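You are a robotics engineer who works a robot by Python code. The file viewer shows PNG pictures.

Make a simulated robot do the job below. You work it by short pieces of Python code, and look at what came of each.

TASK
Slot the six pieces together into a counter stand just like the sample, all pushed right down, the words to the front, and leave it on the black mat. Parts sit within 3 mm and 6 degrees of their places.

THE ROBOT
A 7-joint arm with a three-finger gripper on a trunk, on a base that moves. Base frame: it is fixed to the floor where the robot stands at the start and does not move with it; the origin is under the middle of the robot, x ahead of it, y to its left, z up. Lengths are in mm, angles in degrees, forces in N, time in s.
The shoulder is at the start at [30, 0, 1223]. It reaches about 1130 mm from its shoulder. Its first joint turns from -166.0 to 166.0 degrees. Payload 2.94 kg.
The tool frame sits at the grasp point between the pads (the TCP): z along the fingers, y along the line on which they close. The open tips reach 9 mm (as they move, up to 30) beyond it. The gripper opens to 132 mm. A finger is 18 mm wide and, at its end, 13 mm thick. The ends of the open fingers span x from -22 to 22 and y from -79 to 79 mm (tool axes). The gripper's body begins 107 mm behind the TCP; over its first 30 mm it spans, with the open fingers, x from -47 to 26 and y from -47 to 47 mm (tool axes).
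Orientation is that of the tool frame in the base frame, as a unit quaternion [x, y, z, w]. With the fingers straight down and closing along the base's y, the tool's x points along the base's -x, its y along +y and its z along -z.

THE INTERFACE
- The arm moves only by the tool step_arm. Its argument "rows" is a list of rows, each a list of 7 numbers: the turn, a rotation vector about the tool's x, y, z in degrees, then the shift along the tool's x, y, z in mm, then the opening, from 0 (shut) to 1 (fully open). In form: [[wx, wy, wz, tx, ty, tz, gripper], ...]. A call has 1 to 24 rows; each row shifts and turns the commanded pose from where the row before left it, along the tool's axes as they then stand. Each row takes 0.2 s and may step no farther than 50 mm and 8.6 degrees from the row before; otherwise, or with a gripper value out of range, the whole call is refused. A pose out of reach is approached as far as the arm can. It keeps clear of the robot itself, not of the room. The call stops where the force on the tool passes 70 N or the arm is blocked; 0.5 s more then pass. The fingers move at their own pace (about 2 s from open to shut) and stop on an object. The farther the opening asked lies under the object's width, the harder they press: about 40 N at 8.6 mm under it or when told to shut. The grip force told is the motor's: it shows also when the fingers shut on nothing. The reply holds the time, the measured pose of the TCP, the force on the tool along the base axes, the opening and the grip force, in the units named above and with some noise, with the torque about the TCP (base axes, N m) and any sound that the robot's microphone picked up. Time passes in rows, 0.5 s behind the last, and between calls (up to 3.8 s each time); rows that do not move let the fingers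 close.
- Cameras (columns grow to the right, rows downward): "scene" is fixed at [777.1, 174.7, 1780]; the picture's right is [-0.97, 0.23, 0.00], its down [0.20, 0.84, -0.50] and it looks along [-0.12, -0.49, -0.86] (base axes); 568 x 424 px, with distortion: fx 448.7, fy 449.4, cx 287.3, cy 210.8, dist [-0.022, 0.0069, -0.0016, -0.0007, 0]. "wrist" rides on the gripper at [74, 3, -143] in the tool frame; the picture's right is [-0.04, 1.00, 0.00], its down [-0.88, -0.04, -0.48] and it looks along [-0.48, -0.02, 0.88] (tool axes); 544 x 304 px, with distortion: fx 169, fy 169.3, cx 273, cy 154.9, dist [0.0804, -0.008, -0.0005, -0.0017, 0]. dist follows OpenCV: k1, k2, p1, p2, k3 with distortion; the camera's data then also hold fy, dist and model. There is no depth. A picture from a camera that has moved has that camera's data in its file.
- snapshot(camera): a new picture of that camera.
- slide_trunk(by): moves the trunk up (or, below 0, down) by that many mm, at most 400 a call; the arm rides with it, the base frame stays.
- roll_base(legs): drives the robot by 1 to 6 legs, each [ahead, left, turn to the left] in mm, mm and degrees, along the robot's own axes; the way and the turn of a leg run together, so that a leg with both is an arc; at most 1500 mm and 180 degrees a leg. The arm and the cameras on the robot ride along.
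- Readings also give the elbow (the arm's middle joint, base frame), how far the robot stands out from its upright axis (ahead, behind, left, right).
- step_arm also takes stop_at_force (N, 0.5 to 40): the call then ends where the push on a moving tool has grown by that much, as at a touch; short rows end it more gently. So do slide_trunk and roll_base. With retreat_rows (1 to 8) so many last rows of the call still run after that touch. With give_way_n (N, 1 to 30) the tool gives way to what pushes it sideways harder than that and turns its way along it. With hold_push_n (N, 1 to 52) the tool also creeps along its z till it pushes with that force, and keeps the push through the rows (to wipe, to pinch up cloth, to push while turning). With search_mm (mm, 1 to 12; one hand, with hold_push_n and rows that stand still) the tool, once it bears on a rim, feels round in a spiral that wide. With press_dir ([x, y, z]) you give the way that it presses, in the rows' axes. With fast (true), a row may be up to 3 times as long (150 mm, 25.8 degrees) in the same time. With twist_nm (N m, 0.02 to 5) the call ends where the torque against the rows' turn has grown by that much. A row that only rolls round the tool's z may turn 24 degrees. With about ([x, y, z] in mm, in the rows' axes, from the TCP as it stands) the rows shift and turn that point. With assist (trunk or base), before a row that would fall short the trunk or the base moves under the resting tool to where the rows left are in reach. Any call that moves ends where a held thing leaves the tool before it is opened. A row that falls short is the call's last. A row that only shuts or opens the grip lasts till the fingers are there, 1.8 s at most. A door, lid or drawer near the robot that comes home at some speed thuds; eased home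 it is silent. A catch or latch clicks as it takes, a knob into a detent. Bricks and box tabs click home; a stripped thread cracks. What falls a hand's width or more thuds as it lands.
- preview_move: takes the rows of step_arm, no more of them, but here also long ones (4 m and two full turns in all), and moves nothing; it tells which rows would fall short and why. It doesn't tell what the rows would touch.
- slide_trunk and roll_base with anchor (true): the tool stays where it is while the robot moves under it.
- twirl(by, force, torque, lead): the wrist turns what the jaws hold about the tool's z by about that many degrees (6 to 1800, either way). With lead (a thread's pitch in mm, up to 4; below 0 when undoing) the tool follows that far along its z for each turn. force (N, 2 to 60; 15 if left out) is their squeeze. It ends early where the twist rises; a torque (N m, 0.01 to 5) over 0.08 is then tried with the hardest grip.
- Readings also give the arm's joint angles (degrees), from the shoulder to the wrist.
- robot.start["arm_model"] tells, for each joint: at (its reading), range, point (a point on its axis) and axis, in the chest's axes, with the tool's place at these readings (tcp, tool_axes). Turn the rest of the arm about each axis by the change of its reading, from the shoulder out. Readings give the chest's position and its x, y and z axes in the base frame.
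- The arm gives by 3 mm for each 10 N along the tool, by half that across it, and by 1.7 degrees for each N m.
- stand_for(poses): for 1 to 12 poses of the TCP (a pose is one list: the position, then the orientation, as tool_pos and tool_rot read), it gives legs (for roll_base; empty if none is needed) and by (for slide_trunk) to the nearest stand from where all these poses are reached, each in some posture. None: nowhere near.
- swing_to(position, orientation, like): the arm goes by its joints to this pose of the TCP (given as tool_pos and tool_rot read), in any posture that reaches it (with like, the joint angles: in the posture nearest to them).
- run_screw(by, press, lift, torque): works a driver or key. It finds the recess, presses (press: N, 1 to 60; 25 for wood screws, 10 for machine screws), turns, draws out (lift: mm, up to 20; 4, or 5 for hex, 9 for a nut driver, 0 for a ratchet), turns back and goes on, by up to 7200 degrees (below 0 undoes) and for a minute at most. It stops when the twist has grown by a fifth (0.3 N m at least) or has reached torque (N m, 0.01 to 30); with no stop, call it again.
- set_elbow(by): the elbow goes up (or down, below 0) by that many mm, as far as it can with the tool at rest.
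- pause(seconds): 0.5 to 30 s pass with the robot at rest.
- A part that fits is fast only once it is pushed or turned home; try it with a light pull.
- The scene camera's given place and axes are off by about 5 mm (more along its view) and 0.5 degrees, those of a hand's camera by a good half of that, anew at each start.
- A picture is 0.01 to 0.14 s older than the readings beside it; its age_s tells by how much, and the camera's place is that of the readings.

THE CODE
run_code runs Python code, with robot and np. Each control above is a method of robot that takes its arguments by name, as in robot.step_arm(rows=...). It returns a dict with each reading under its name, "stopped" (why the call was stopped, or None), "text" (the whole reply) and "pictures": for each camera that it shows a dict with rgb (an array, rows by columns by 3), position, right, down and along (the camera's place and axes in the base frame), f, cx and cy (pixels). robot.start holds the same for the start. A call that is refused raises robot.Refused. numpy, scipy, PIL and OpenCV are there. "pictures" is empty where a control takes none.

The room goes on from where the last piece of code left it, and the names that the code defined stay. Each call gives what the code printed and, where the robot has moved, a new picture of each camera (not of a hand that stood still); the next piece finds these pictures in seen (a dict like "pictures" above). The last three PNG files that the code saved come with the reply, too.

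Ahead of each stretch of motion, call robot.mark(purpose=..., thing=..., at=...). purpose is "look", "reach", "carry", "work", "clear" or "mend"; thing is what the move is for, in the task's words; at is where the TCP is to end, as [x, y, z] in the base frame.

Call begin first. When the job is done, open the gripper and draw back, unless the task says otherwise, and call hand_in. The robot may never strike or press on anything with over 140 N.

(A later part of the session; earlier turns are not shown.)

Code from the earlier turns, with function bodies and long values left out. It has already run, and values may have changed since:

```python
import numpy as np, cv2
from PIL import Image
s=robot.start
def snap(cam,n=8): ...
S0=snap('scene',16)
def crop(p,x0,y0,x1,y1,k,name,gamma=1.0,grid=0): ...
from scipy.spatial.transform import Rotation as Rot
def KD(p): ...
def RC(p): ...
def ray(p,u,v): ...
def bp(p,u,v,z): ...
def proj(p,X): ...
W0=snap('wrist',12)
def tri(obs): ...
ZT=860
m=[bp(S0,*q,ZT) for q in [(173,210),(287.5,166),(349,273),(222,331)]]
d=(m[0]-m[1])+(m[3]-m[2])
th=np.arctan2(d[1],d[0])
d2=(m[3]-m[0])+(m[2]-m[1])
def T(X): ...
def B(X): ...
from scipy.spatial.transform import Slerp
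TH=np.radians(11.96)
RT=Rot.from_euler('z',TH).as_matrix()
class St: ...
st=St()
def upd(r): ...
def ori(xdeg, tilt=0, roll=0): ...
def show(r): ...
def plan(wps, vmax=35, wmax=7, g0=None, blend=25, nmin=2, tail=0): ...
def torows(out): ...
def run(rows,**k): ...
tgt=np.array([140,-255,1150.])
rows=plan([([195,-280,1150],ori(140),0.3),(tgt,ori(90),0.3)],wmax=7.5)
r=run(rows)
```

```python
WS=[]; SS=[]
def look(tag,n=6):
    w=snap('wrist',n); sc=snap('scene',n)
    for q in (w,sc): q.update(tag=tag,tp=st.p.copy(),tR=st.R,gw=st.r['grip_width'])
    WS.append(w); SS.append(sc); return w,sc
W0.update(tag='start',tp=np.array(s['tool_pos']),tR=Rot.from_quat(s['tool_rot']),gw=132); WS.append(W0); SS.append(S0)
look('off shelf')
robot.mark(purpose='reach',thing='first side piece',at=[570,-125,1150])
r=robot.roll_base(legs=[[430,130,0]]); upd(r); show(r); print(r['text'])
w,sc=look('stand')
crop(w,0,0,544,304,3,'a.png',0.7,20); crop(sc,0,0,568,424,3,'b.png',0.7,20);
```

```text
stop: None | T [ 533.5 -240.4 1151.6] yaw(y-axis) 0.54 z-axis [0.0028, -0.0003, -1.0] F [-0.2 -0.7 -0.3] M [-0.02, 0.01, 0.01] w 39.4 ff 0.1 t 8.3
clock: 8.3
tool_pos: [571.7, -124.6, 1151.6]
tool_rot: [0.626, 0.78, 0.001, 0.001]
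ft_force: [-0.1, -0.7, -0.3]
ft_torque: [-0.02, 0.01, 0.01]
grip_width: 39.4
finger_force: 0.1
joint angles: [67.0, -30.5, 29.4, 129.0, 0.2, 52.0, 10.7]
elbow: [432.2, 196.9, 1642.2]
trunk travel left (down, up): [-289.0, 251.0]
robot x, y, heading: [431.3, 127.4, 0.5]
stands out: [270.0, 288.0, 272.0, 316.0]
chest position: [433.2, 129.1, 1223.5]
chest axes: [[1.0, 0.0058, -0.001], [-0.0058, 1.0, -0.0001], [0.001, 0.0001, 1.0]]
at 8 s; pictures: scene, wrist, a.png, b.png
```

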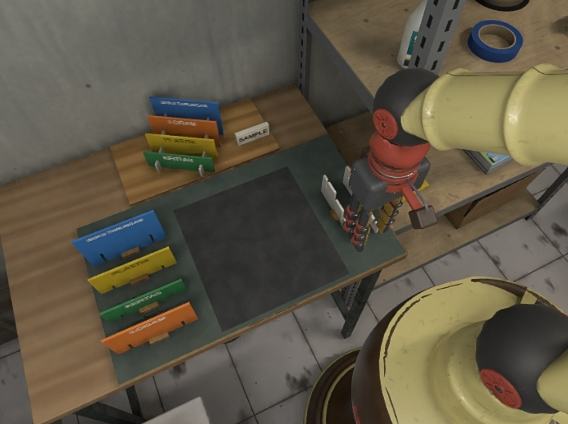

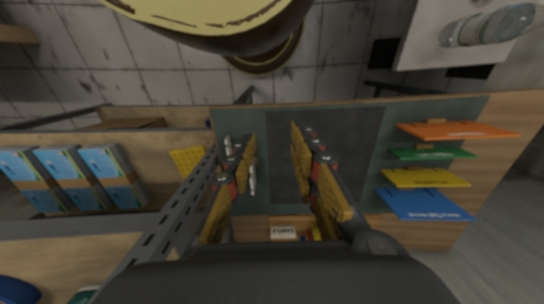

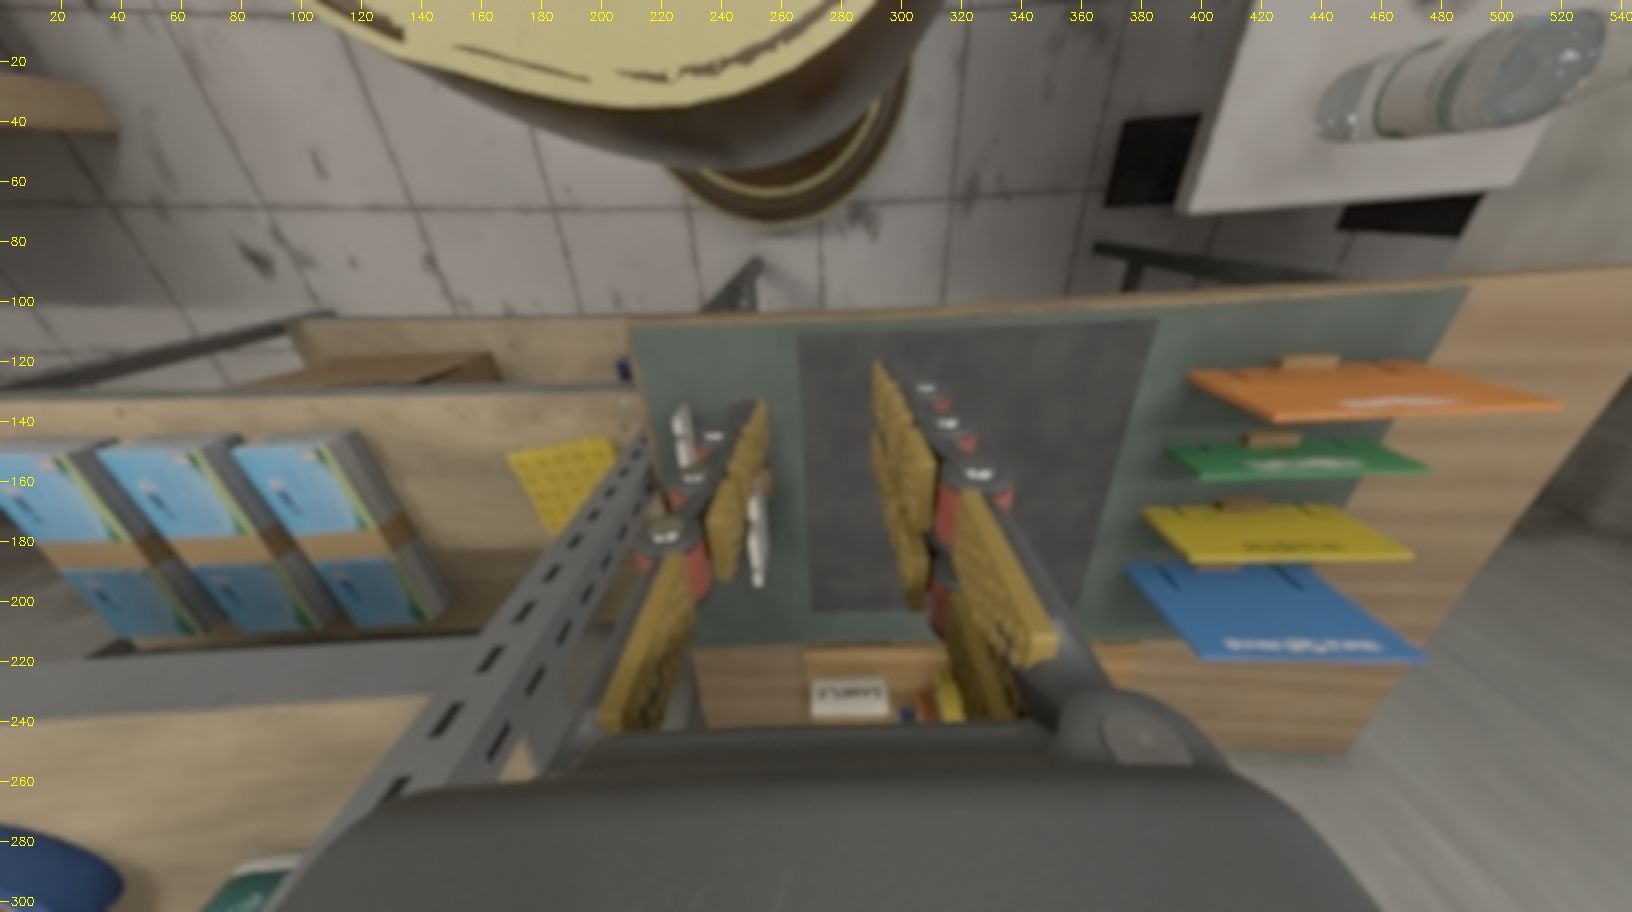

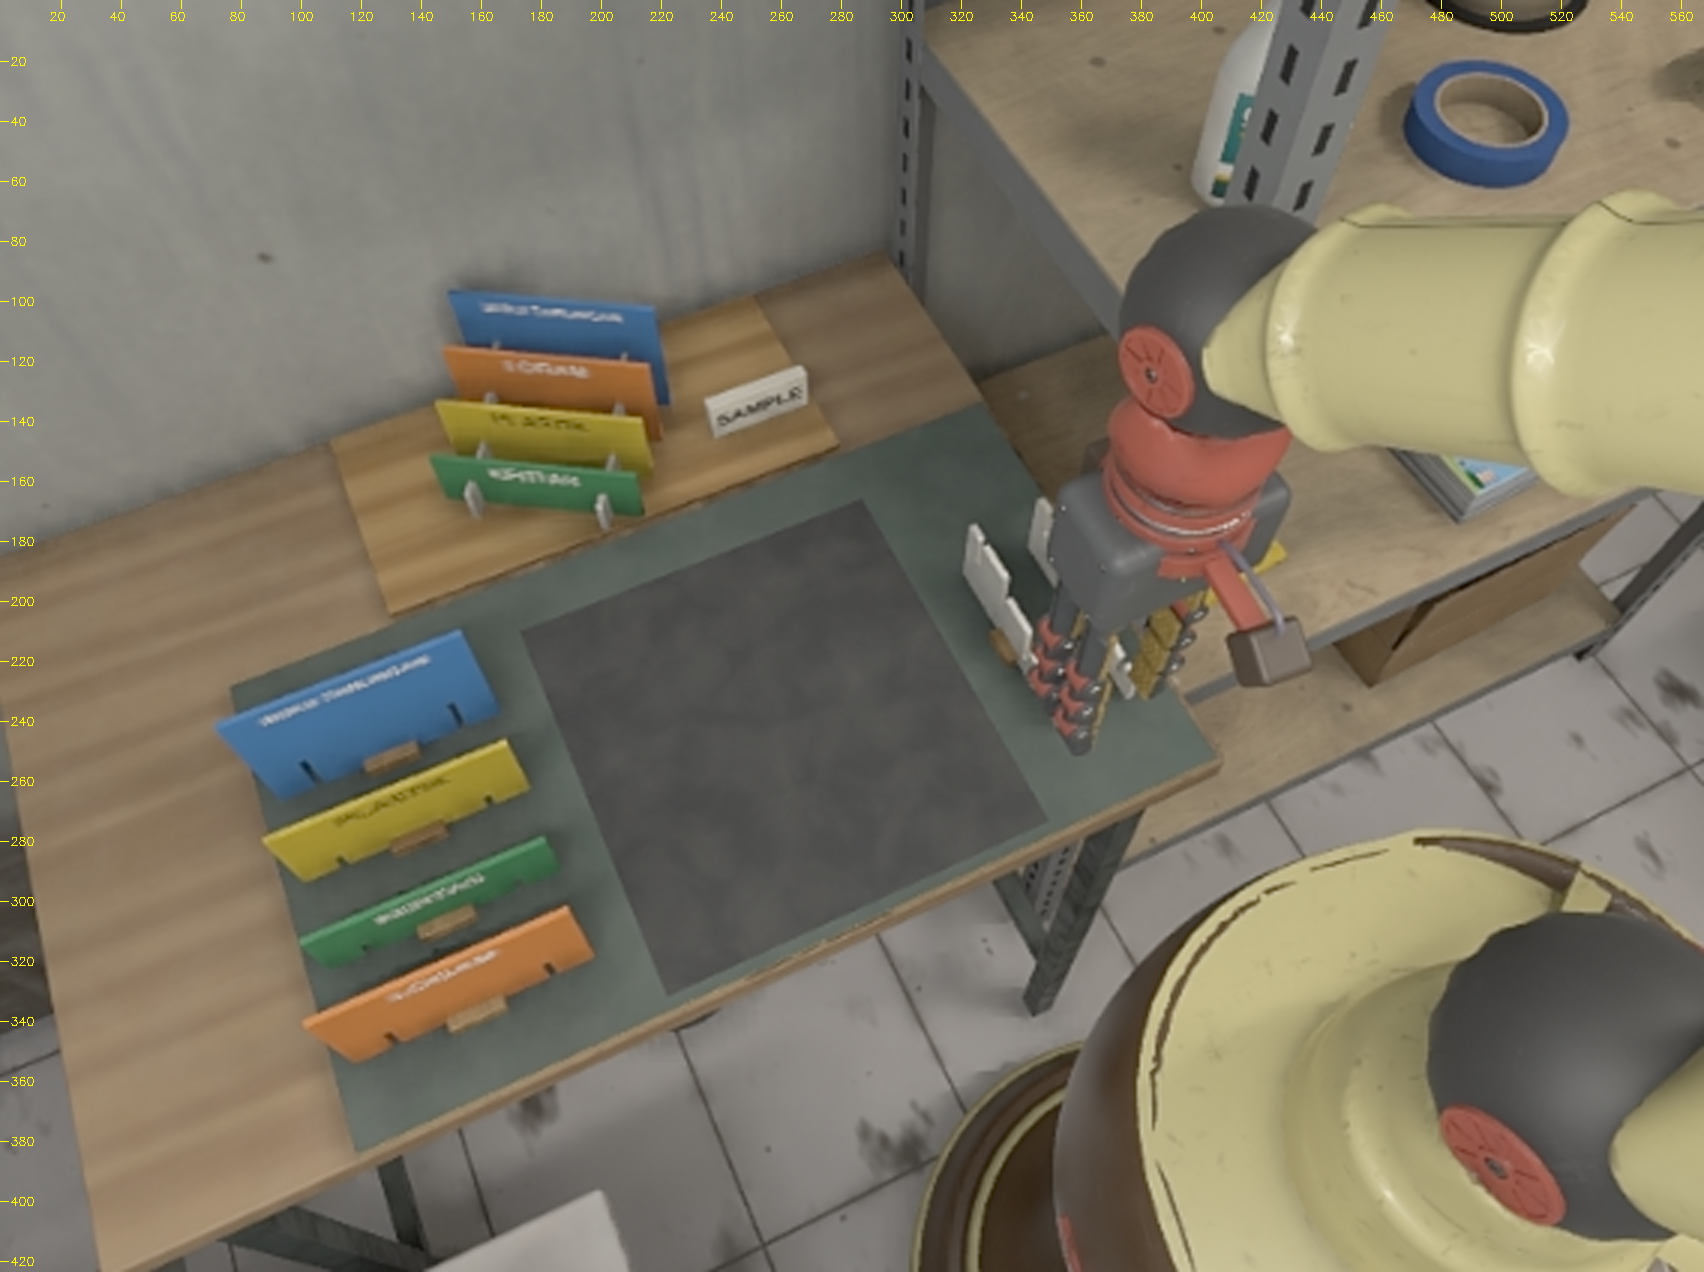

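```python
sc=SS[-1]; w=WS[-1]
def overlay(p,lines,x0,y0,x1,y1,k,name,gamma=0.7,col=(0,255,255)):
    c=crop(p,x0,y0,x1,y1,k,name,gamma,10)
    for L in lines:
        L=np.array(L,float)
        if len(L)>1: L=np.vstack([np.linspace(L[i],L[i+1],6) for i in range(len(L)-1)])
        q=(proj(p,L)-[x0,y0]+.5)*k
        if len(q)==1: cv2.circle(c,tuple(np.round(q[0]).astype(int).tolist()),3,col,1)
        else: cv2.polylines(c,[np.round(q*16).astype(np.int32)],False,col,1,cv2.LINE_AA,4)
    Image.fromarray(c).save(name)
def tool(X,q=None):
    return (st.p+st.R.apply(X)) if q is None else q['tp']+q['tR'].apply(X)
def ring(r,z): return [[r*np.cos(t),r*np.sin(t),z] for t in np.linspace(0,2*np.pi,30)]
def rect(x0,x1,y0,y1,z): return [[x0,y0,z],[x1,y0,z],[x1,y1,z],[x0,y1,z],[x0,y0,z]]
L=[tool(rect(-47,26,-47,47,-107)),tool(rect(-47,26,-47,47,-137)),tool(ring(35,-198)),tool([[0,0,30],[0,0,-268]]),tool(rect(-22,22,-19.7,19.7,0)),tool(rect(-22,22,-19.7,19.7,28))]
overlay(sc,L,330,55,460,265,6,'a.png')
# post edges in the wrist pictures
w1=WS[1]
crop(w1,300,60,544,304,5,'b.png',0.7,10);
post=[B([[a,b,860],[a,b,1250]]) for a,b in [(311,-408),(346,-408),(346,-443)]]
overlay(w,post,100,100,300,304,6,'c.png')
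overlay(w1,post,300,60,544,304,5,'b.png')
```

```text
at 8 s; pictures: a.png, c.png, b.png
```

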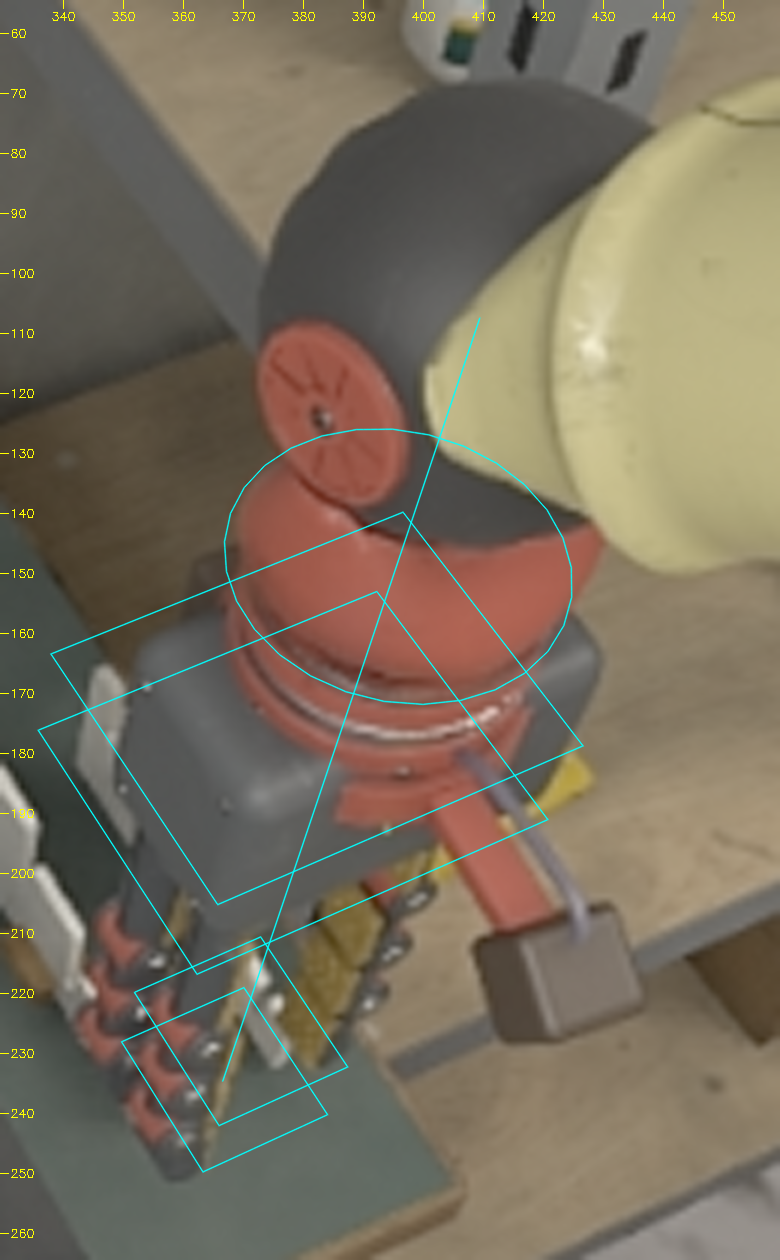

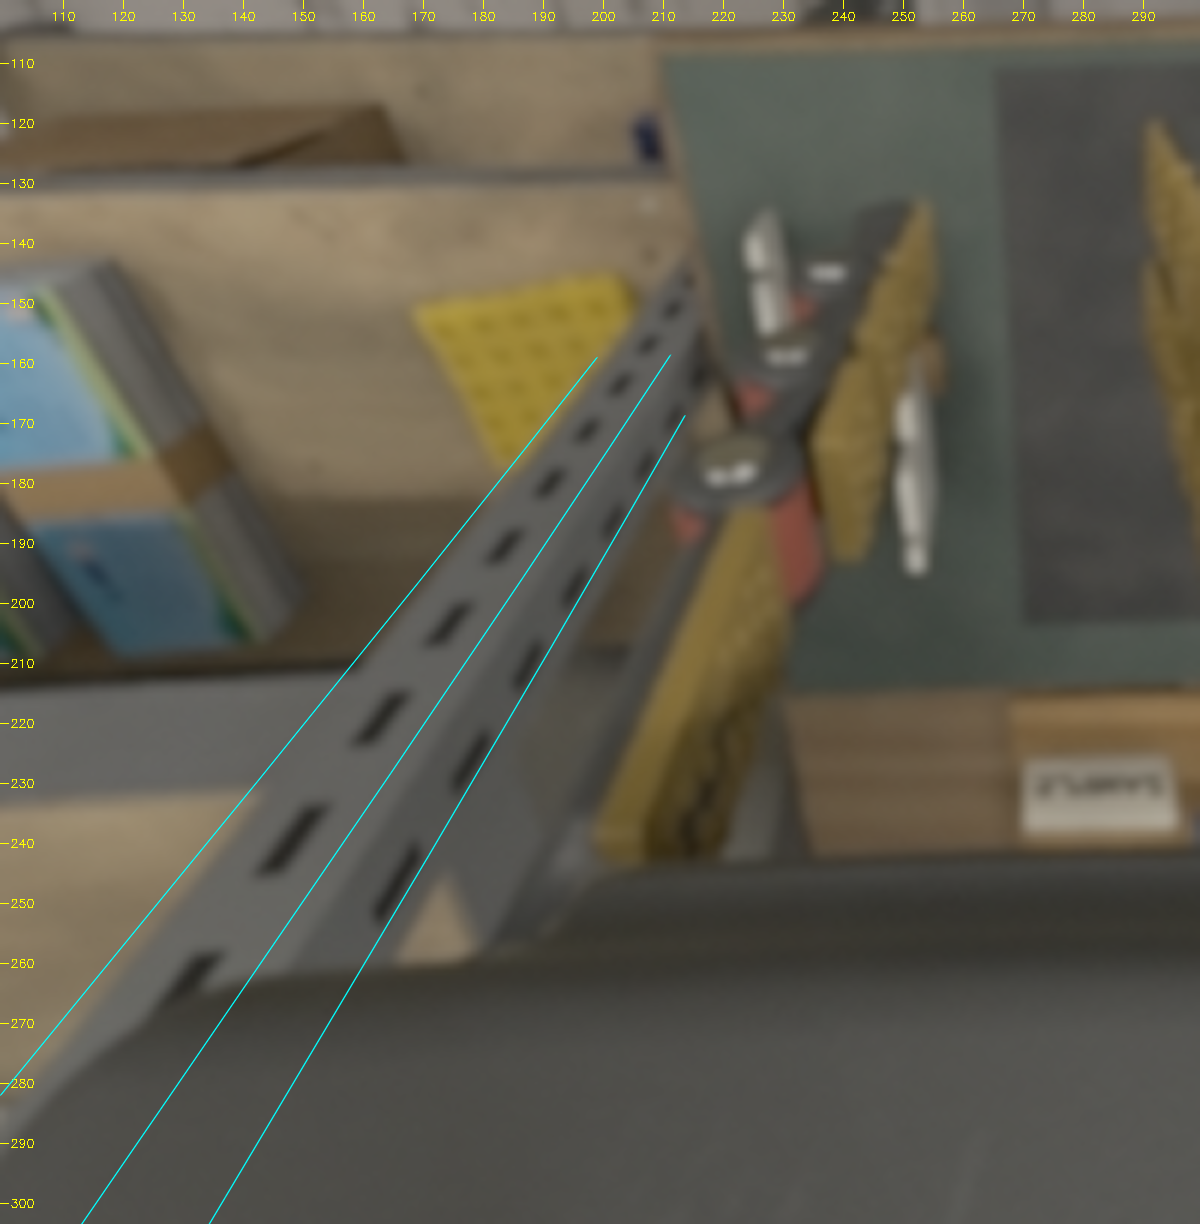

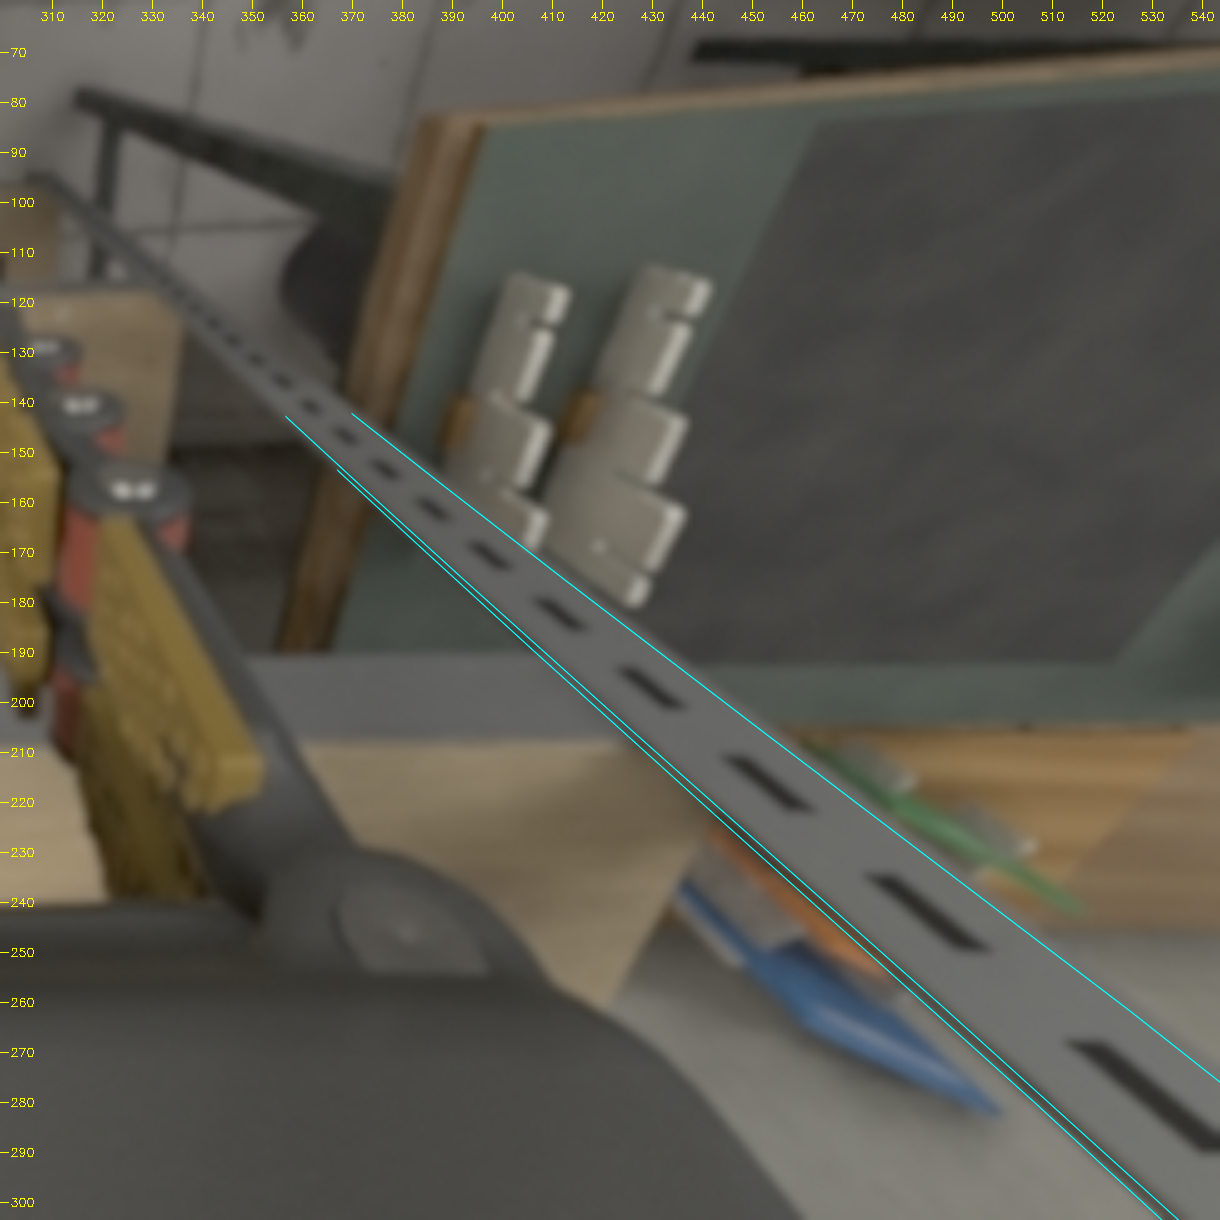

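```python
def go(wps,mark=None,**k):
    pk={x:k.pop(x) for x in('vmax','wmax','blend','nmin','tail') if x in k}
    W=[(B(p),R,g) for p,R,g in wps]
    rows=plan(W,**pk)
    if mark: robot.mark(purpose=mark[0],thing=mark[1],at=[float(x) for x in (B(mark[2]) if len(mark)>2 else W[-1][0])])
    pv=robot.preview_move(rows=rows)['text']
    if 'every row is in reach' not in pv: print(pv); return None
    st.cmd=(np.array(wps[-1][0],float),wps[-1][1])
    return run(rows,**k)
r=go([([467,-414,995],ori(90),0.3)],('reach','first side piece',[467,-414,915]))
print(r['text'])
w,sc=look('above L')
crop(w,120,0,420,304,5,'a.png',0.7,10); crop(sc,260,0,460,260,5,'b.png',0.7,10);
```

```text
stop: None | T [ 468.5 -413.4  994.4] yaw(y-axis) -0.03 z-axis [-0.0025, 0.0031, -1.0] F [0.1 0.1 0.1] M [-0.02, -0.01, 0.03] w 39.4 ff 0.2 t 11.2
clock: 11.2
tool_pos: [544.0, -307.3, 994.4]
tool_rot: [0.63, 0.777, 0.0, -0.002]
ft_force: [0.1, 0.1, 0.1]
ft_torque: [-0.02, -0.01, 0.03]
grip_width: 39.4
finger_force: 0.2
joint angles: [79.8, 0.7, 40.5, 106.0, -0.2, 32.7, -1.3]
elbow: [491.7, -51.8, 1590.0]
joints allow a turn about the tool's z of: [170.0, -170.0]
trunk travel left (down, up): [-289.0, 251.0]
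robot x, y, heading: [431.1, 127.4, 0.5]
stands out: [270.0, 288.0, 270.0, 494.0]
chest position: [433.1, 125.6, 1223.9]
chest axes: [[1.0, 0.0058, -0.0011], [-0.0058, 1.0, 0.0022], [0.0011, -0.0022, 1.0]]
at 11 s; pictures: scene, wrist, a.png, b.png
```

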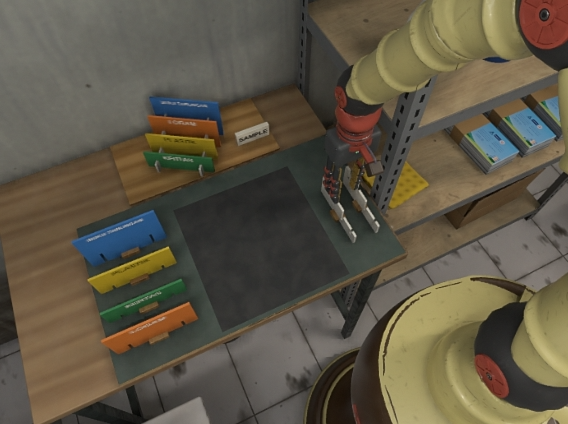

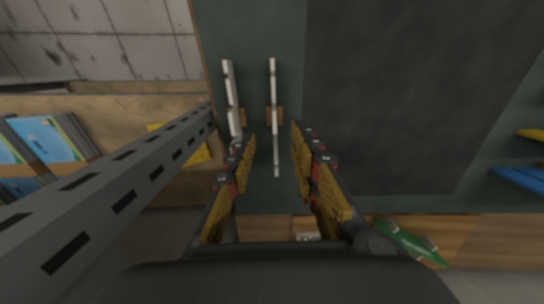

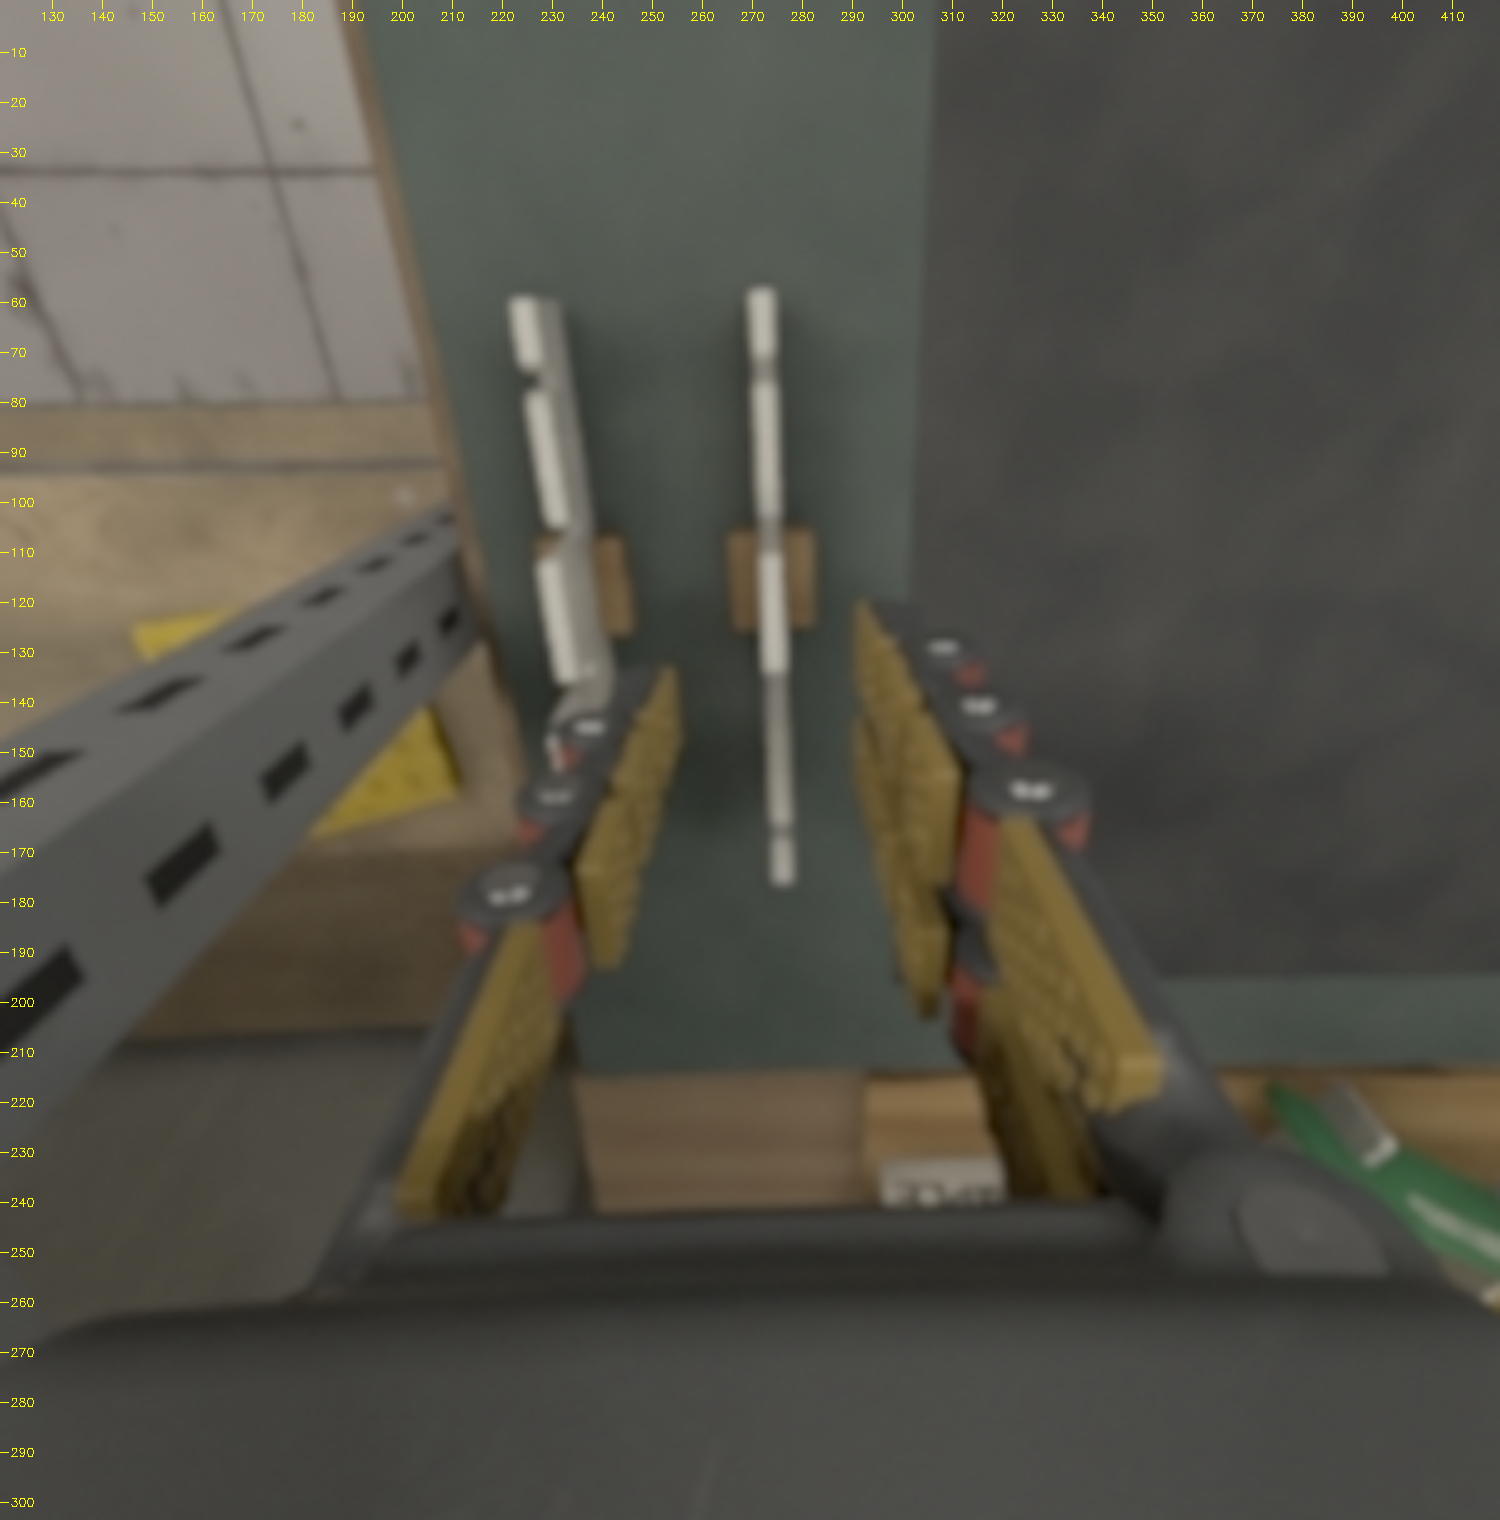

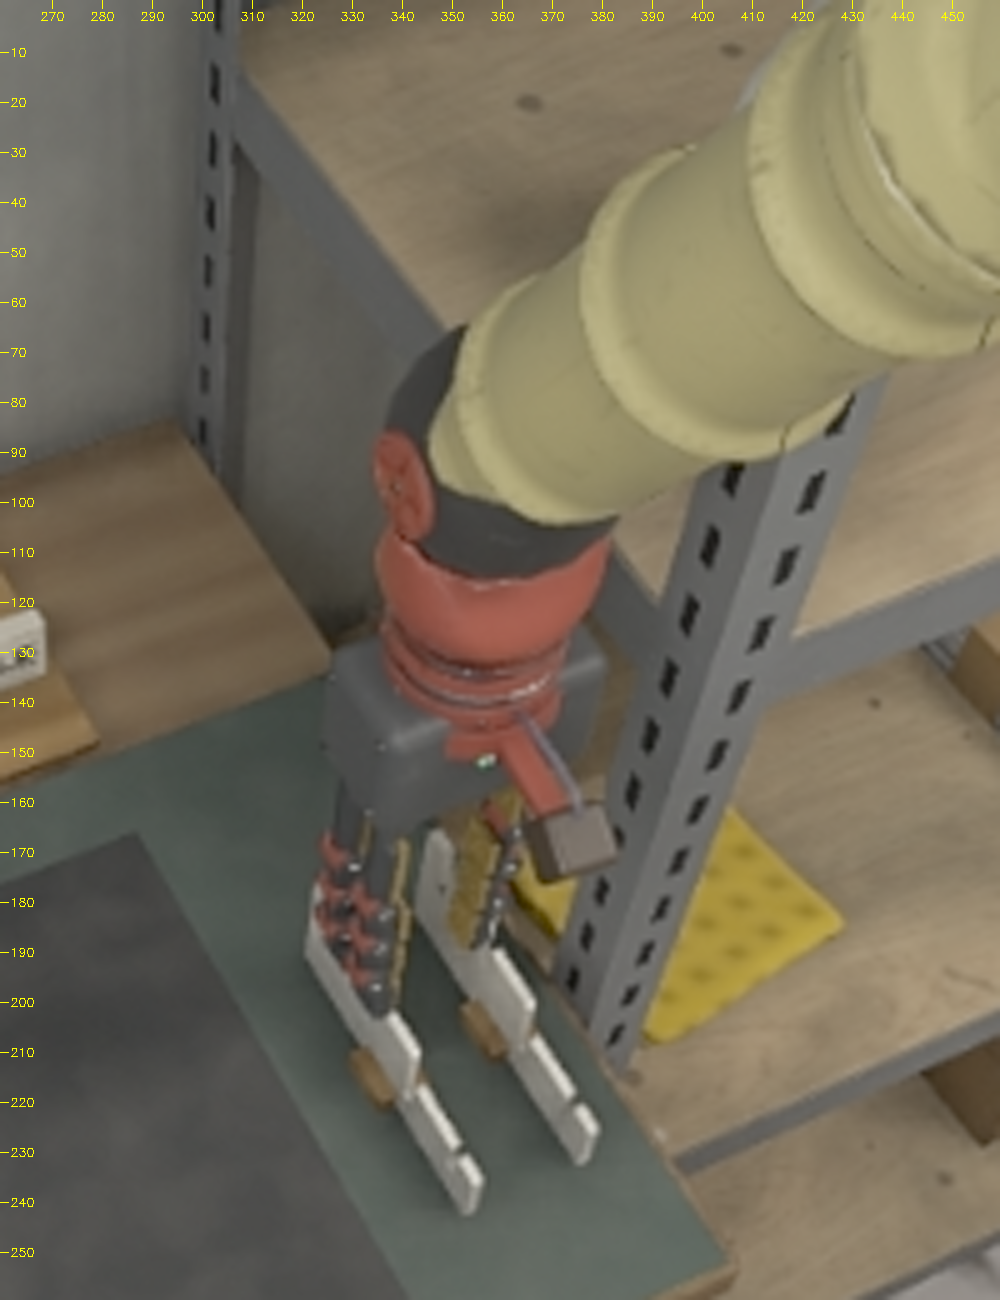

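```python
from scipy.optimize import least_squares
from scipy.ndimage import map_coordinates, gaussian_filter1d
np.set_printoptions(precision=2,suppress=True,linewidth=170)
w=WS[-1]
for (u,v,z) in [(272,57,895),(272.3,71,895),(272.5,75.7,895),(273.5,103,895),(273.7,110,913),(274.5,134,913),(275.8,164.7,931),(276,167,931),(276.2,176.7,931),(265,106,870),(283,125.5,870)]:
    print(T(bp(w,u,v,z)))
def bpp(p,u,v,ax,val):
    d=T(ray(p,u,v)); o=T(p['position']); return o+d*(val-o[ax])/d[ax]
for n,b0,q in [('blue',-529.5,[(71,242.5),(153.5,210.5),(101,253.5),(150.3,234.3),(105,260),(153.5,241)]),('yellow',-459.5,[(87,280.5),(168.5,247),(113,285.3),(162.3,265)]),('green',-390,[(99.5,315),(181.5,280),(121,314.5),(172.5,293)]),('orange',-319.5,[(100.5,342),(189,303),(129,344),(182,321)])]:
    print(n,[bpp(S0,*x,1,b0) for x in q])
```

```text
[ 469.96 -334.67  895.  ]
[ 469.62 -349.38  895.  ]
[ 469.63 -354.6   895.  ]
[ 469.46 -388.04  895.  ]
[ 469.5  -393.21  913.  ]
[ 469.22 -426.49  913.  ]
[ 469.43 -466.05  931.  ]
[ 469.57 -469.93  931.  ]
[ 469.27 -486.9   931.  ]
[ 455.95 -397.    870.  ]
[ 483.22 -429.15  870.  ]
blue [array([1017.42, -529.5 ,  980.26]), array([ 846.77, -529.5 ,  981.88]), array([ 986.16, -529.5 ,  899.84]), array([ 876.15, -529.5 ,  899.28]), array([ 988.73, -529.5 ,  868.06]), array([ 877.4 , -529.5 ,  867.21])]
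yellow [array([1017.72, -459.5 ,  937.66]), array([ 846.75, -459.5 ,  940.58]), array([ 985.93, -459.5 ,  875.74]), array([ 876.24, -459.5 ,  876.35])]
green [array([1017.96, -390.  ,  913.67]), array([ 847.09, -390.  ,  916.27]), array([ 987.18, -390.  ,  875.05]), array([ 876.28, -390.  ,  873.51])]
orange [array([1017.41, -319.5 ,  956.58]), array([ 846.53, -319.5 ,  960.13]), array([ 985.83, -319.5 ,  887.26]), array([ 876.32, -319.5 ,  885.93])]
at 11 s; pictures: none, as the robot has not moved
```

```python
PAN=['green','yellow','orange','blue']
P=dict(zt=860,mat_a=662,mat_b=-433,mat_yaw=0,mat_w=300,mat_d=320,t=6,PL=170,sp=110,sw=6.6,SL=152,pitch=39,s0=17.3,h0=35,h1=54,h2=74,
  green_h=55,yellow_h=77,orange_h=99,blue_h=121,green_d=17,yellow_d=17,orange_d=27,blue_d=39,bl_w=0.2,bl_s=0.1,blp_w=0.,blp_s=0.)
def setpose(n,a,b,yaw,z=0,roll=0,pitch=0): P.update({n+'_a':a,n+'_b':b,n+'_yaw':yaw,n+'_z':z,n+'_roll':roll,n+'_pit':pitch})
for n,b in zip(PAN,[-393,-462.5,-322.5,-532.5]): setpose(n+'0',932,b,0)
setpose('L0',469,-411,-90); setpose('R0',409,-411,-90)
for c in 'sw':
    for k in ('x','y','z','rx','ry','rz'): P['c%s_%s'%(c,k)]=0.
def profile(kind,P):
    w=P['sw']/2
    if kind in('L','R'):
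        L=P['SL']/2; u=[-L+P['s0']+i*P['pitch'] for i in range(4)]; h=[P['h0'],P['h0'],P['h1'],P['h2'],P['h2']]; d=[P[n+'_d'] for n in PAN]
        pts=[(-L,0),(L,0),(L,h[4])]
        for i in (3,2,1,0): pts+=[(u[i]+w,h[i+1]),(u[i]+w,d[i]),(u[i]-w,d[i]),(u[i]-w,h[i])]
        pts+=[(-L,h[0])]
        e=[-L]+[x+s_*w for x in u for s_ in(-1,1)]+[L]
        bx=[(e[2*i],e[2*i+1],0,h[i]) for i in range(5)]+[(u[i]-w,u[i]+w,0,d[i]) for i in range(4)]
    else:
        L=P['PL']/2;q=P['sp']/2;h=P[kind+'_h'];d=P[kind+'_d']
        pts=[(-L,0),(-q-w,0),(-q-w,d),(-q+w,d),(-q+w,0),(q-w,0),(q-w,d),(q+w,d),(q+w,0),(L,0),(L,h),(-L,h)]
        bx=[(-L,L,d,h),(-L,-q-w,0,d),(-q+w,q-w,0,d),(q+w,L,0,d)]
    return np.array(pts,float),[((b[0],-P['t']/2,b[2]),(b[1],P['t']/2,b[3])) for b in bx]
def pose(n,P):
    return np.array([P[n+'_a'],P[n+'_b'],P['zt']+P[n+'_z']]),Rot.from_euler('ZYX',[P[n+'_yaw'],P[n+'_pit'],P[n+'_roll']],degrees=True).as_matrix()
def kind(n): return n.rstrip('0123456789')
def cam(p,P):
    c='w' if p['f']<200 else 's'
    M=RC(p); U,_,V=np.linalg.svd(M); M=U@V@RT
    o=T(p['position'])+M.T@np.array([P['c%s_%s'%(c,k)] for k in 'xyz'])
    M=Rot.from_rotvec(np.radians([P['c%s_r%s'%(c,k)] for k in 'xyz'])).as_matrix()@M
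    if c=='w':
        t='v'+p['tag']
        o=o+np.array([P.get(t+'_'+k,0) for k in 'xyz']); M=M@Rot.from_rotvec(np.radians([P.get(t+'_r'+k,0) for k in 'xyz'])).as_matrix()
    return o,M
def pr(p,C,X):
    c=(np.atleast_2d(X)-C[0])@C[1].T; x=c[:,0]/c[:,2]; y=c[:,1]/c[:,2]; k1,k2,p1,p2,k3=p['dist']; r2=x*x+y*y; f=1+k1*r2+k2*r2*r2
    return np.c_[p['f']*(x*f+2*p1*x*y+p2*(r2+2*x*x))+p['cx'],p['fy']*(y*f+p1*(r2+2*y*y)+2*p2*x*y)+p['cy']]
def edges(n,P):
    if n=='mat':
        R=Rot.from_euler('z',P['mat_yaw'],degrees=True).as_matrix(); o=np.array([P['mat_a'],P['mat_b'],P['zt']])
        c=np.array([[-1,-1,0],[1,-1,0],[1,1,0],[-1,1,0]])*[P['mat_w']/2,P['mat_d']/2,0]@R.T+o
        return c,np.roll(c,-1,0),np.tile([0,0,1.],(4,1)),np.tile([0,0,-1.],(4,1))
    pts,_=profile(kind(n),P); o,R=pose(n,P); m=len(pts); t=P['t']/2
    A=np.c_[pts[:,0],np.full(m,t),pts[:,1]]; Bk=A*[1,-1,1]; d=np.roll(A,-1,0)-A
    N=np.c_[d[:,2],0*d[:,0],-d[:,0]]; N/=np.linalg.norm(N,axis=1)[:,None]+1e-9; Y=np.tile([0,1.,0],(m,1))
    E0=np.vstack([A,Bk,A]);E1=np.vstack([np.roll(A,-1,0),np.roll(Bk,-1,0),Bk]);N0=np.vstack([N,N,N]);N1=np.vstack([Y,-Y,np.roll(N,1,0)])
    return E0@R.T+o,E1@R.T+o,N0@R.T,N1@R.T
def boxes(objs,P,holders=True):
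    out=[]
    for n in objs:
        if n=='mat': continue
        o,R=pose(n,P)
        for lo,hi in profile(kind(n),P)[1]: out.append((n,o,R,np.array(lo),np.array(hi)))
    for n in ['L0','R0']+[x+'0' for x in PAN]:
        o,R=pose(n,P); out.append(('holder',o,R,np.array([-17,3.2,0]),np.array([17,14,11]))); out.append(('holder',o,R,np.array([-17,-14,0]),np.array([17,-3.2,11])))
    return out
def cast(o,D,bxs):
    best=np.full(len(D),np.inf); who=np.array(['']*len(D),dtype=object)
    for n,ob,R,lo,hi in bxs:
        ol=(o-ob)@R; dl=D@R+1e-12; t0=(lo-ol)/dl; t1=(hi-ol)/dl
        tn=np.minimum(t0,t1).max(1); tf=np.maximum(t0,t1).min(1); h=(tn<tf)&(tn>0)&(tn<best)
        best[h]=tn[h]; who[h]=n
    return best,who
def rays(p,C,uv):
    K,D=KD(p); n=cv2.undistortPointsIter(np.array(uv,float).reshape(-1,1,2),K,D,None,None,(3,60,1e-9))[:,0]
    d=np.c_[n,np.ones(len(n))]@C[1]; return d/np.linalg.norm(d,axis=1)[:,None]
def measure(p,objs,P,mask=None,rng=2.5,use=None,step=1.5):
    C=cam(p,P); bxs=boxes(objs,P); im=p['avg']; H,W=im.shape[:2]; out=[]
    for n in (use or objs):
        E0,E1,N0,N1=edges(n,P); I=[];F=[];Q=[];NN=[]
        for i in range(len(E0)):
            v=C[0]-E0[i]
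            if (v@N0[i]>0)==(v@N1[i]>0): continue
            if min(((np.array([E0[i],E1[i]])-C[0])@C[1][2]))<30: continue
            q=pr(p,C,np.array([E0[i],E1[i]])); ln=min(600,np.linalg.norm(q[1]-q[0]))
            if ln<2.2: continue
            f=np.array([.45,.55]) if ln<6 else np.linspace(2.2/ln,1-2.2/ln,max(2,int((ln-4)/(step if n!='mat' else 3))))
            X=E0[i]+f[:,None]*(E1[i]-E0[i]); q=pr(p,C,X); tg=pr(p,C,X+1e-3*(E1[i]-E0[i]))-q; tg/=np.linalg.norm(tg,axis=1)[:,None]; nr=np.c_[tg[:,1],-tg[:,0]]
            if n!='mat': nr*=np.sign(((pr(p,C,X+0.1*(N0[i]+N1[i]))-q)*nr).sum(1))[:,None]
            ok=(q[:,0]>5)&(q[:,0]<W-6)&(q[:,1]>5)&(q[:,1]<H-6)
            if not ok.any(): continue
            f,X,q,nr=f[ok],X[ok],q[ok],nr[ok]; ok=np.ones(len(f),bool)
            if mask is not None: ok&=~mask[np.round(q[:,1]).astype(int),np.round(q[:,0]).astype(int)]
            for off in (0.3,1.5,2.8): ok&=cast(C[0],rays(p,C,q+off*nr),bxs)[1]==''
            for off in (0.3,1.5): ok&=cast(C[0],rays(p,C,q-off*nr*(2 if n=='mat' else 1)),bxs)[1]==('' if n=='mat' else n)
            for j in np.where(ok)[0]:
                sx=np.arange(-rng-1.5,rng+1.51,0.25); xy=q[j]+sx[:,None]*nr[j]
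                pf=cv2.remap(im,xy[None,:,0].astype(np.float32),xy[None,:,1].astype(np.float32),cv2.INTER_LINEAR)[0]
                g=gaussian_filter1d(pf,2.0,axis=0,order=1,mode='nearest')
                if n=='mat': gm=np.abs(g.sum(1))
                else:
                    dc={'L':[1,1,1],'R':[1,1,1],'green':[-1,1,-.3],'yellow':[1,.8,-.3],'orange':[1,.2,-.3],'blue':[-.2,.4,1]}[kind(n)]; gm=-g@np.array(dc,float)
                k=6+np.argmax(gm[6:-6])
                if k in(6,len(gm)-7) or gm[k]<1.5: continue
                dk=0.5*(gm[k-1]-gm[k+1])/(gm[k-1]-2*gm[k]+gm[k+1]-1e-9)
                I.append(i);F.append(f[j]);Q.append(q[j]+(sx[k]+dk*.25)*nr[j]);NN.append(nr[j])
        if I: out.append((p,n,np.array(I),np.array(F),np.array(Q),np.array(NN)))
    return out
def resid(ms,P):
    ec={};cc={};out=[]
    for p,n,I,F,Q,NN in ms:
        if n not in ec: ec[n]=edges(n,P)
        if id(p) not in cc: cc[id(p)]=cam(p,P)
        E0,E1=ec[n][:2]; X=E0[I]+F[:,None]*(E1[I]-E0[I])
        c='w' if p['f']<200 else 's'; bl=0 if n=='mat' else P[('bl_' if kind(n) in 'LR' else 'blp_')+c]
        out.append(((pr(p,cc[id(p)],X)-Q)*NN).sum(1)+bl)
    return out
def fit(views,free,P,rngs=(3.5,2,1.2),verbose=True,sig=0.3):
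    keys=list(free); pri=np.array([(free[k][0] if isinstance(free[k],tuple) else P.get(k,0)) for k in keys],float); sg=np.array([(free[k][1] if isinstance(free[k],tuple) else free[k]) for k in keys],float)
    for rg in rngs:
        ms=sum([measure(v[0],v[1],P,v[2],rg,v[3] if len(v)>3 else None) for v in views],[])
        def fun(x):
            Q=dict(P);Q.update(zip(keys,x)); r=np.concatenate(resid(ms,Q))/sig
            return np.r_[np.sign(r)*np.sqrt(2*np.log1p(r*r/2)),(x-pri)/sg]
        x0=np.array([P.get(k,0) for k in keys],float)
        res=least_squares(lambda d:fun(x0+d),0*x0,method='lm',max_nfev=15*len(keys)); P.update(zip(keys,(x0+res.x).tolist()))
    sd=np.sqrt(np.diag(np.linalg.inv(res.jac.T@res.jac)))
    if verbose:
        print('; '.join('%s %.2f(%.2f)'%(k,P[k],e) for k,e in zip(keys,sd) if verbose>1 or k[0]!='v'))
        print('; '.join('%s/%s n%d %.2f'%(m[0].get('tag','S0') if m[0]['f']<200 else 'S',m[1],len(r),1.48*np.median(np.abs(r))) for m,r in zip(ms,resid(ms,P))))
    return ms
def polymask(polys,shape=(304,544),dil=3):
    m=np.zeros(shape,np.uint8)
    for q in polys: cv2.fillPoly(m,[np.array(q,np.int32)],1)
    return cv2.dilate(m,np.ones((2*dil+1,2*dil+1),np.uint8))>0
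BODY=[(90,304),(135,263),(180,257),(196,240),(350,238),(365,228),(400,236),(420,260),(462,304)]
M39=polymask([BODY,[(242,133),(256,132),(257,150),(245,194),(236,200),(222,245),(180,260),(212,195),(211,176),(228,143)],[(290,118),(303,120),(320,132),(338,155),(338,172),(372,232),(320,242),(310,204),(300,203),(290,160)]])
M132=polymask([BODY,[(0,0),(284,0),(288,304),(0,304)],[(336,120),(460,120),(460,304),(350,304),(336,170)]],dil=1)
Moff=M39|polymask([[(340,120),(544,276),(544,304),(300,304)]])
ALL0=['mat','L0','R0']+[n+'0' for n in PAN]
views=[(S0,ALL0,None),(WS[0],ALL0,M132,['mat','L0','R0']),(WS[1],ALL0,Moff,['mat','L0','R0']),(WS[2],ALL0,M39),(WS[3],ALL0,M39)]
def camfree():
    f={}
    for k in 'xyz': f['cs_'+k]=(0,5 if k!='z' else 8); f['cs_r'+k]=(0,.4); f['cw_'+k]=(0,2.5 if k!='z' else 4); f['cw_r'+k]=(0,.25)
    return f
def viewfree(views):
    f={}
    for v in views:
        if v[0]['f']<200:
            big=v[0]['tag'] in('start','off shelf')
            for k in 'xyz': f['v%s_%s'%(v[0]['tag'],k)]=(0,1.5 if big else .3); f['v%s_r%s'%(v[0]['tag'],k)]=(0,.15 if big else .06)
    return f
GEO={k:10 for k in ['zt','mat_a','mat_b','mat_yaw','mat_w','mat_d','PL','sp','SL','pitch','s0','h0','h1','h2']+[n+'_h' for n in PAN]}
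GEO.update(t=(6,.5),bl_w=(.1,.3),bl_s=(.1,.3),blp_w=(0,.3),blp_s=(0,.3))
for n in ALL0[1:]: GEO.update({n+'_a':10,n+'_b':10,n+'_yaw':3})
import time; t0=time.time()
ms=fit(views,{**GEO,**camfree(),**viewfree(views)},P,verbose=2); print(time.time()-t0)
def draw(p,objs,P,x0,y0,x1,y1,k,name,ms=(),gamma=0.7):
    c=crop(p,x0,y0,x1,y1,k,name,gamma,10); C=cam(p,P); bxs=boxes(objs,P)
    for n in objs:
        E0,E1,_,_=edges(n,P)
        X=np.vstack([np.linspace(a,b,max(3,int(np.linalg.norm(a-b)*1.0))) for a,b in zip(E0,E1)]); D=X-C[0]; d=np.linalg.norm(D,axis=1)
        ok=(cast(C[0],D/d[:,None],bxs)[0]>d-0.3)&(D@C[1][2]>20)
        for q in (pr(p,C,X[ok])-[x0,y0]+.5)*k:
            if 0<=q[0]<c.shape[1]-1 and 0<=q[1]<c.shape[0]-1: c[int(q[1]):int(q[1])+1,int(q[0]):int(q[0])+1]=(255,0,255)
    for m in ms:
        if m[0] is p:
            for q in (m[4]-[x0,y0]+.5)*k: cv2.circle(c,(int(q[0]),int(q[1])),1,(0,255,255),-1)
    Image.fromarray(c).save(name)
draw(WS[3],ALL0,P,200,45,320,190,9,'a.png',ms); draw(S0,ALL0,P,305,155,390,250,12,'b.png',ms); draw(S0,ALL0,P,60,200,210,360,8,'c.png',ms)
```

```text
zt 857.29(3.06); mat_a 663.76(1.37); mat_b -428.91(1.40); mat_yaw 0.24(0.12); mat_w 300.00(0.59); mat_d 318.78(0.64); PL 170.50(0.43); sp 110.28(0.46); SL 155.33(0.49); pitch 39.59(0.19); s0 18.15(0.22); h0 32.62(0.28); h1 50.63(0.32); h2 68.51(0.37); green_h 60.41(0.50); yellow_h 77.75(0.45); orange_h 98.40(0.52); blue_h 121.18(0.43); t 5.88(0.15); bl_w 0.10(0.05); bl_s -0.10(0.05); blp_w -0.20(0.06); blp_s -0.29(0.06); L0_a 468.64(1.30); L0_b -409.41(1.32); L0_yaw -89.70(0.13); R0_a 408.62(1.30); R0_b -409.91(1.32); R0_yaw -89.55(0.15); green0_a 933.92(1.63); green0_b -388.41(1.64); green0_yaw 0.17(0.14); yellow0_a 933.82(1.62); yellow0_b -457.63(1.66); yellow0_yaw 0.08(0.14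); orange0_a 933.55(1.66); orange0_b -318.17(1.64); orange0_yaw 0.29(0.13); blue0_a 934.29(1.61); blue0_b -527.26(1.69); blue0_yaw 0.23(0.14); cs_x -4.09(2.03); cs_rx 0.55(0.07); cw_x -1.50(1.34); cw_rx -0.29(0.06); cs_y -4.38(2.06); cs_ry -0.22(0.09); cw_y -1.55(1.67); cw_ry -0.36(0.07); cs_z 1.42(3.22); cs_rz 0.15(0.10); cw_z -1.13(2.83); cw_rz 0.31(0.11); vstart_x -0.41(1.36); vstart_rx -0.04(0.13); vstart_y -0.45(1.35); vstart_ry 0.02(0.12); vstart_z -0.82(1.24); vstart_rz 0.02(0.11); voff shelf_x -0.86(0.86); voff shelf_rx 0.20(0.08); voff shelf_y -1.81(0.97); voff shelf_ry -0.08(0.07); voff shelf_z -1.03(0.82); voff shelf_rz -0.03(0.06); vstand_x 0.44(0.28); vstand_rx -0.08(0.05); vstand_y -0.04(0.28); vstand_ry 0.07(0.05); vstand_z -0.10(0.28); vstand_rz -0.02(0.04); vabove L_x -0.40(0.27); vabove L_rx 0.03(0.05); vabove L_y 0.13(0.28); vabove L_ry -0.05(0.05); vabove L_z 0.17(0.28); vabove L_rz 0.00(0.04)
S/mat n166 0.12; S/L0 n67 0.11; S/R0 n68 0.13; S/green0 n103 0.27; S/yellow0 n112 0.11; S/orange0 n121 0.13; S/blue0 n126 0.21; start/mat n14 0.14; start/L0 n23 0.18; start/R0 n22 0.20; off shelf/mat n78 0.10; off shelf/L0 n64 0.11; off shelf/R0 n39 0.13; stand/mat n107 0.18; stand/L0 n11 0.18; stand/R0 n2 0.04; stand/green0 n75 0.26; stand/yellow0 n74 0.18; stand/orange0 n128 0.16; stand/blue0 n109 0.25; above L/mat n123 0.13; above L/L0 n101 0.11; above L/R0 n68 0.13; above L/yellow0 n31 0.28; above L/blue0 n65 0.18
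8.846487522125244
at 11 s; pictures: a.png, b.png, c.png
```

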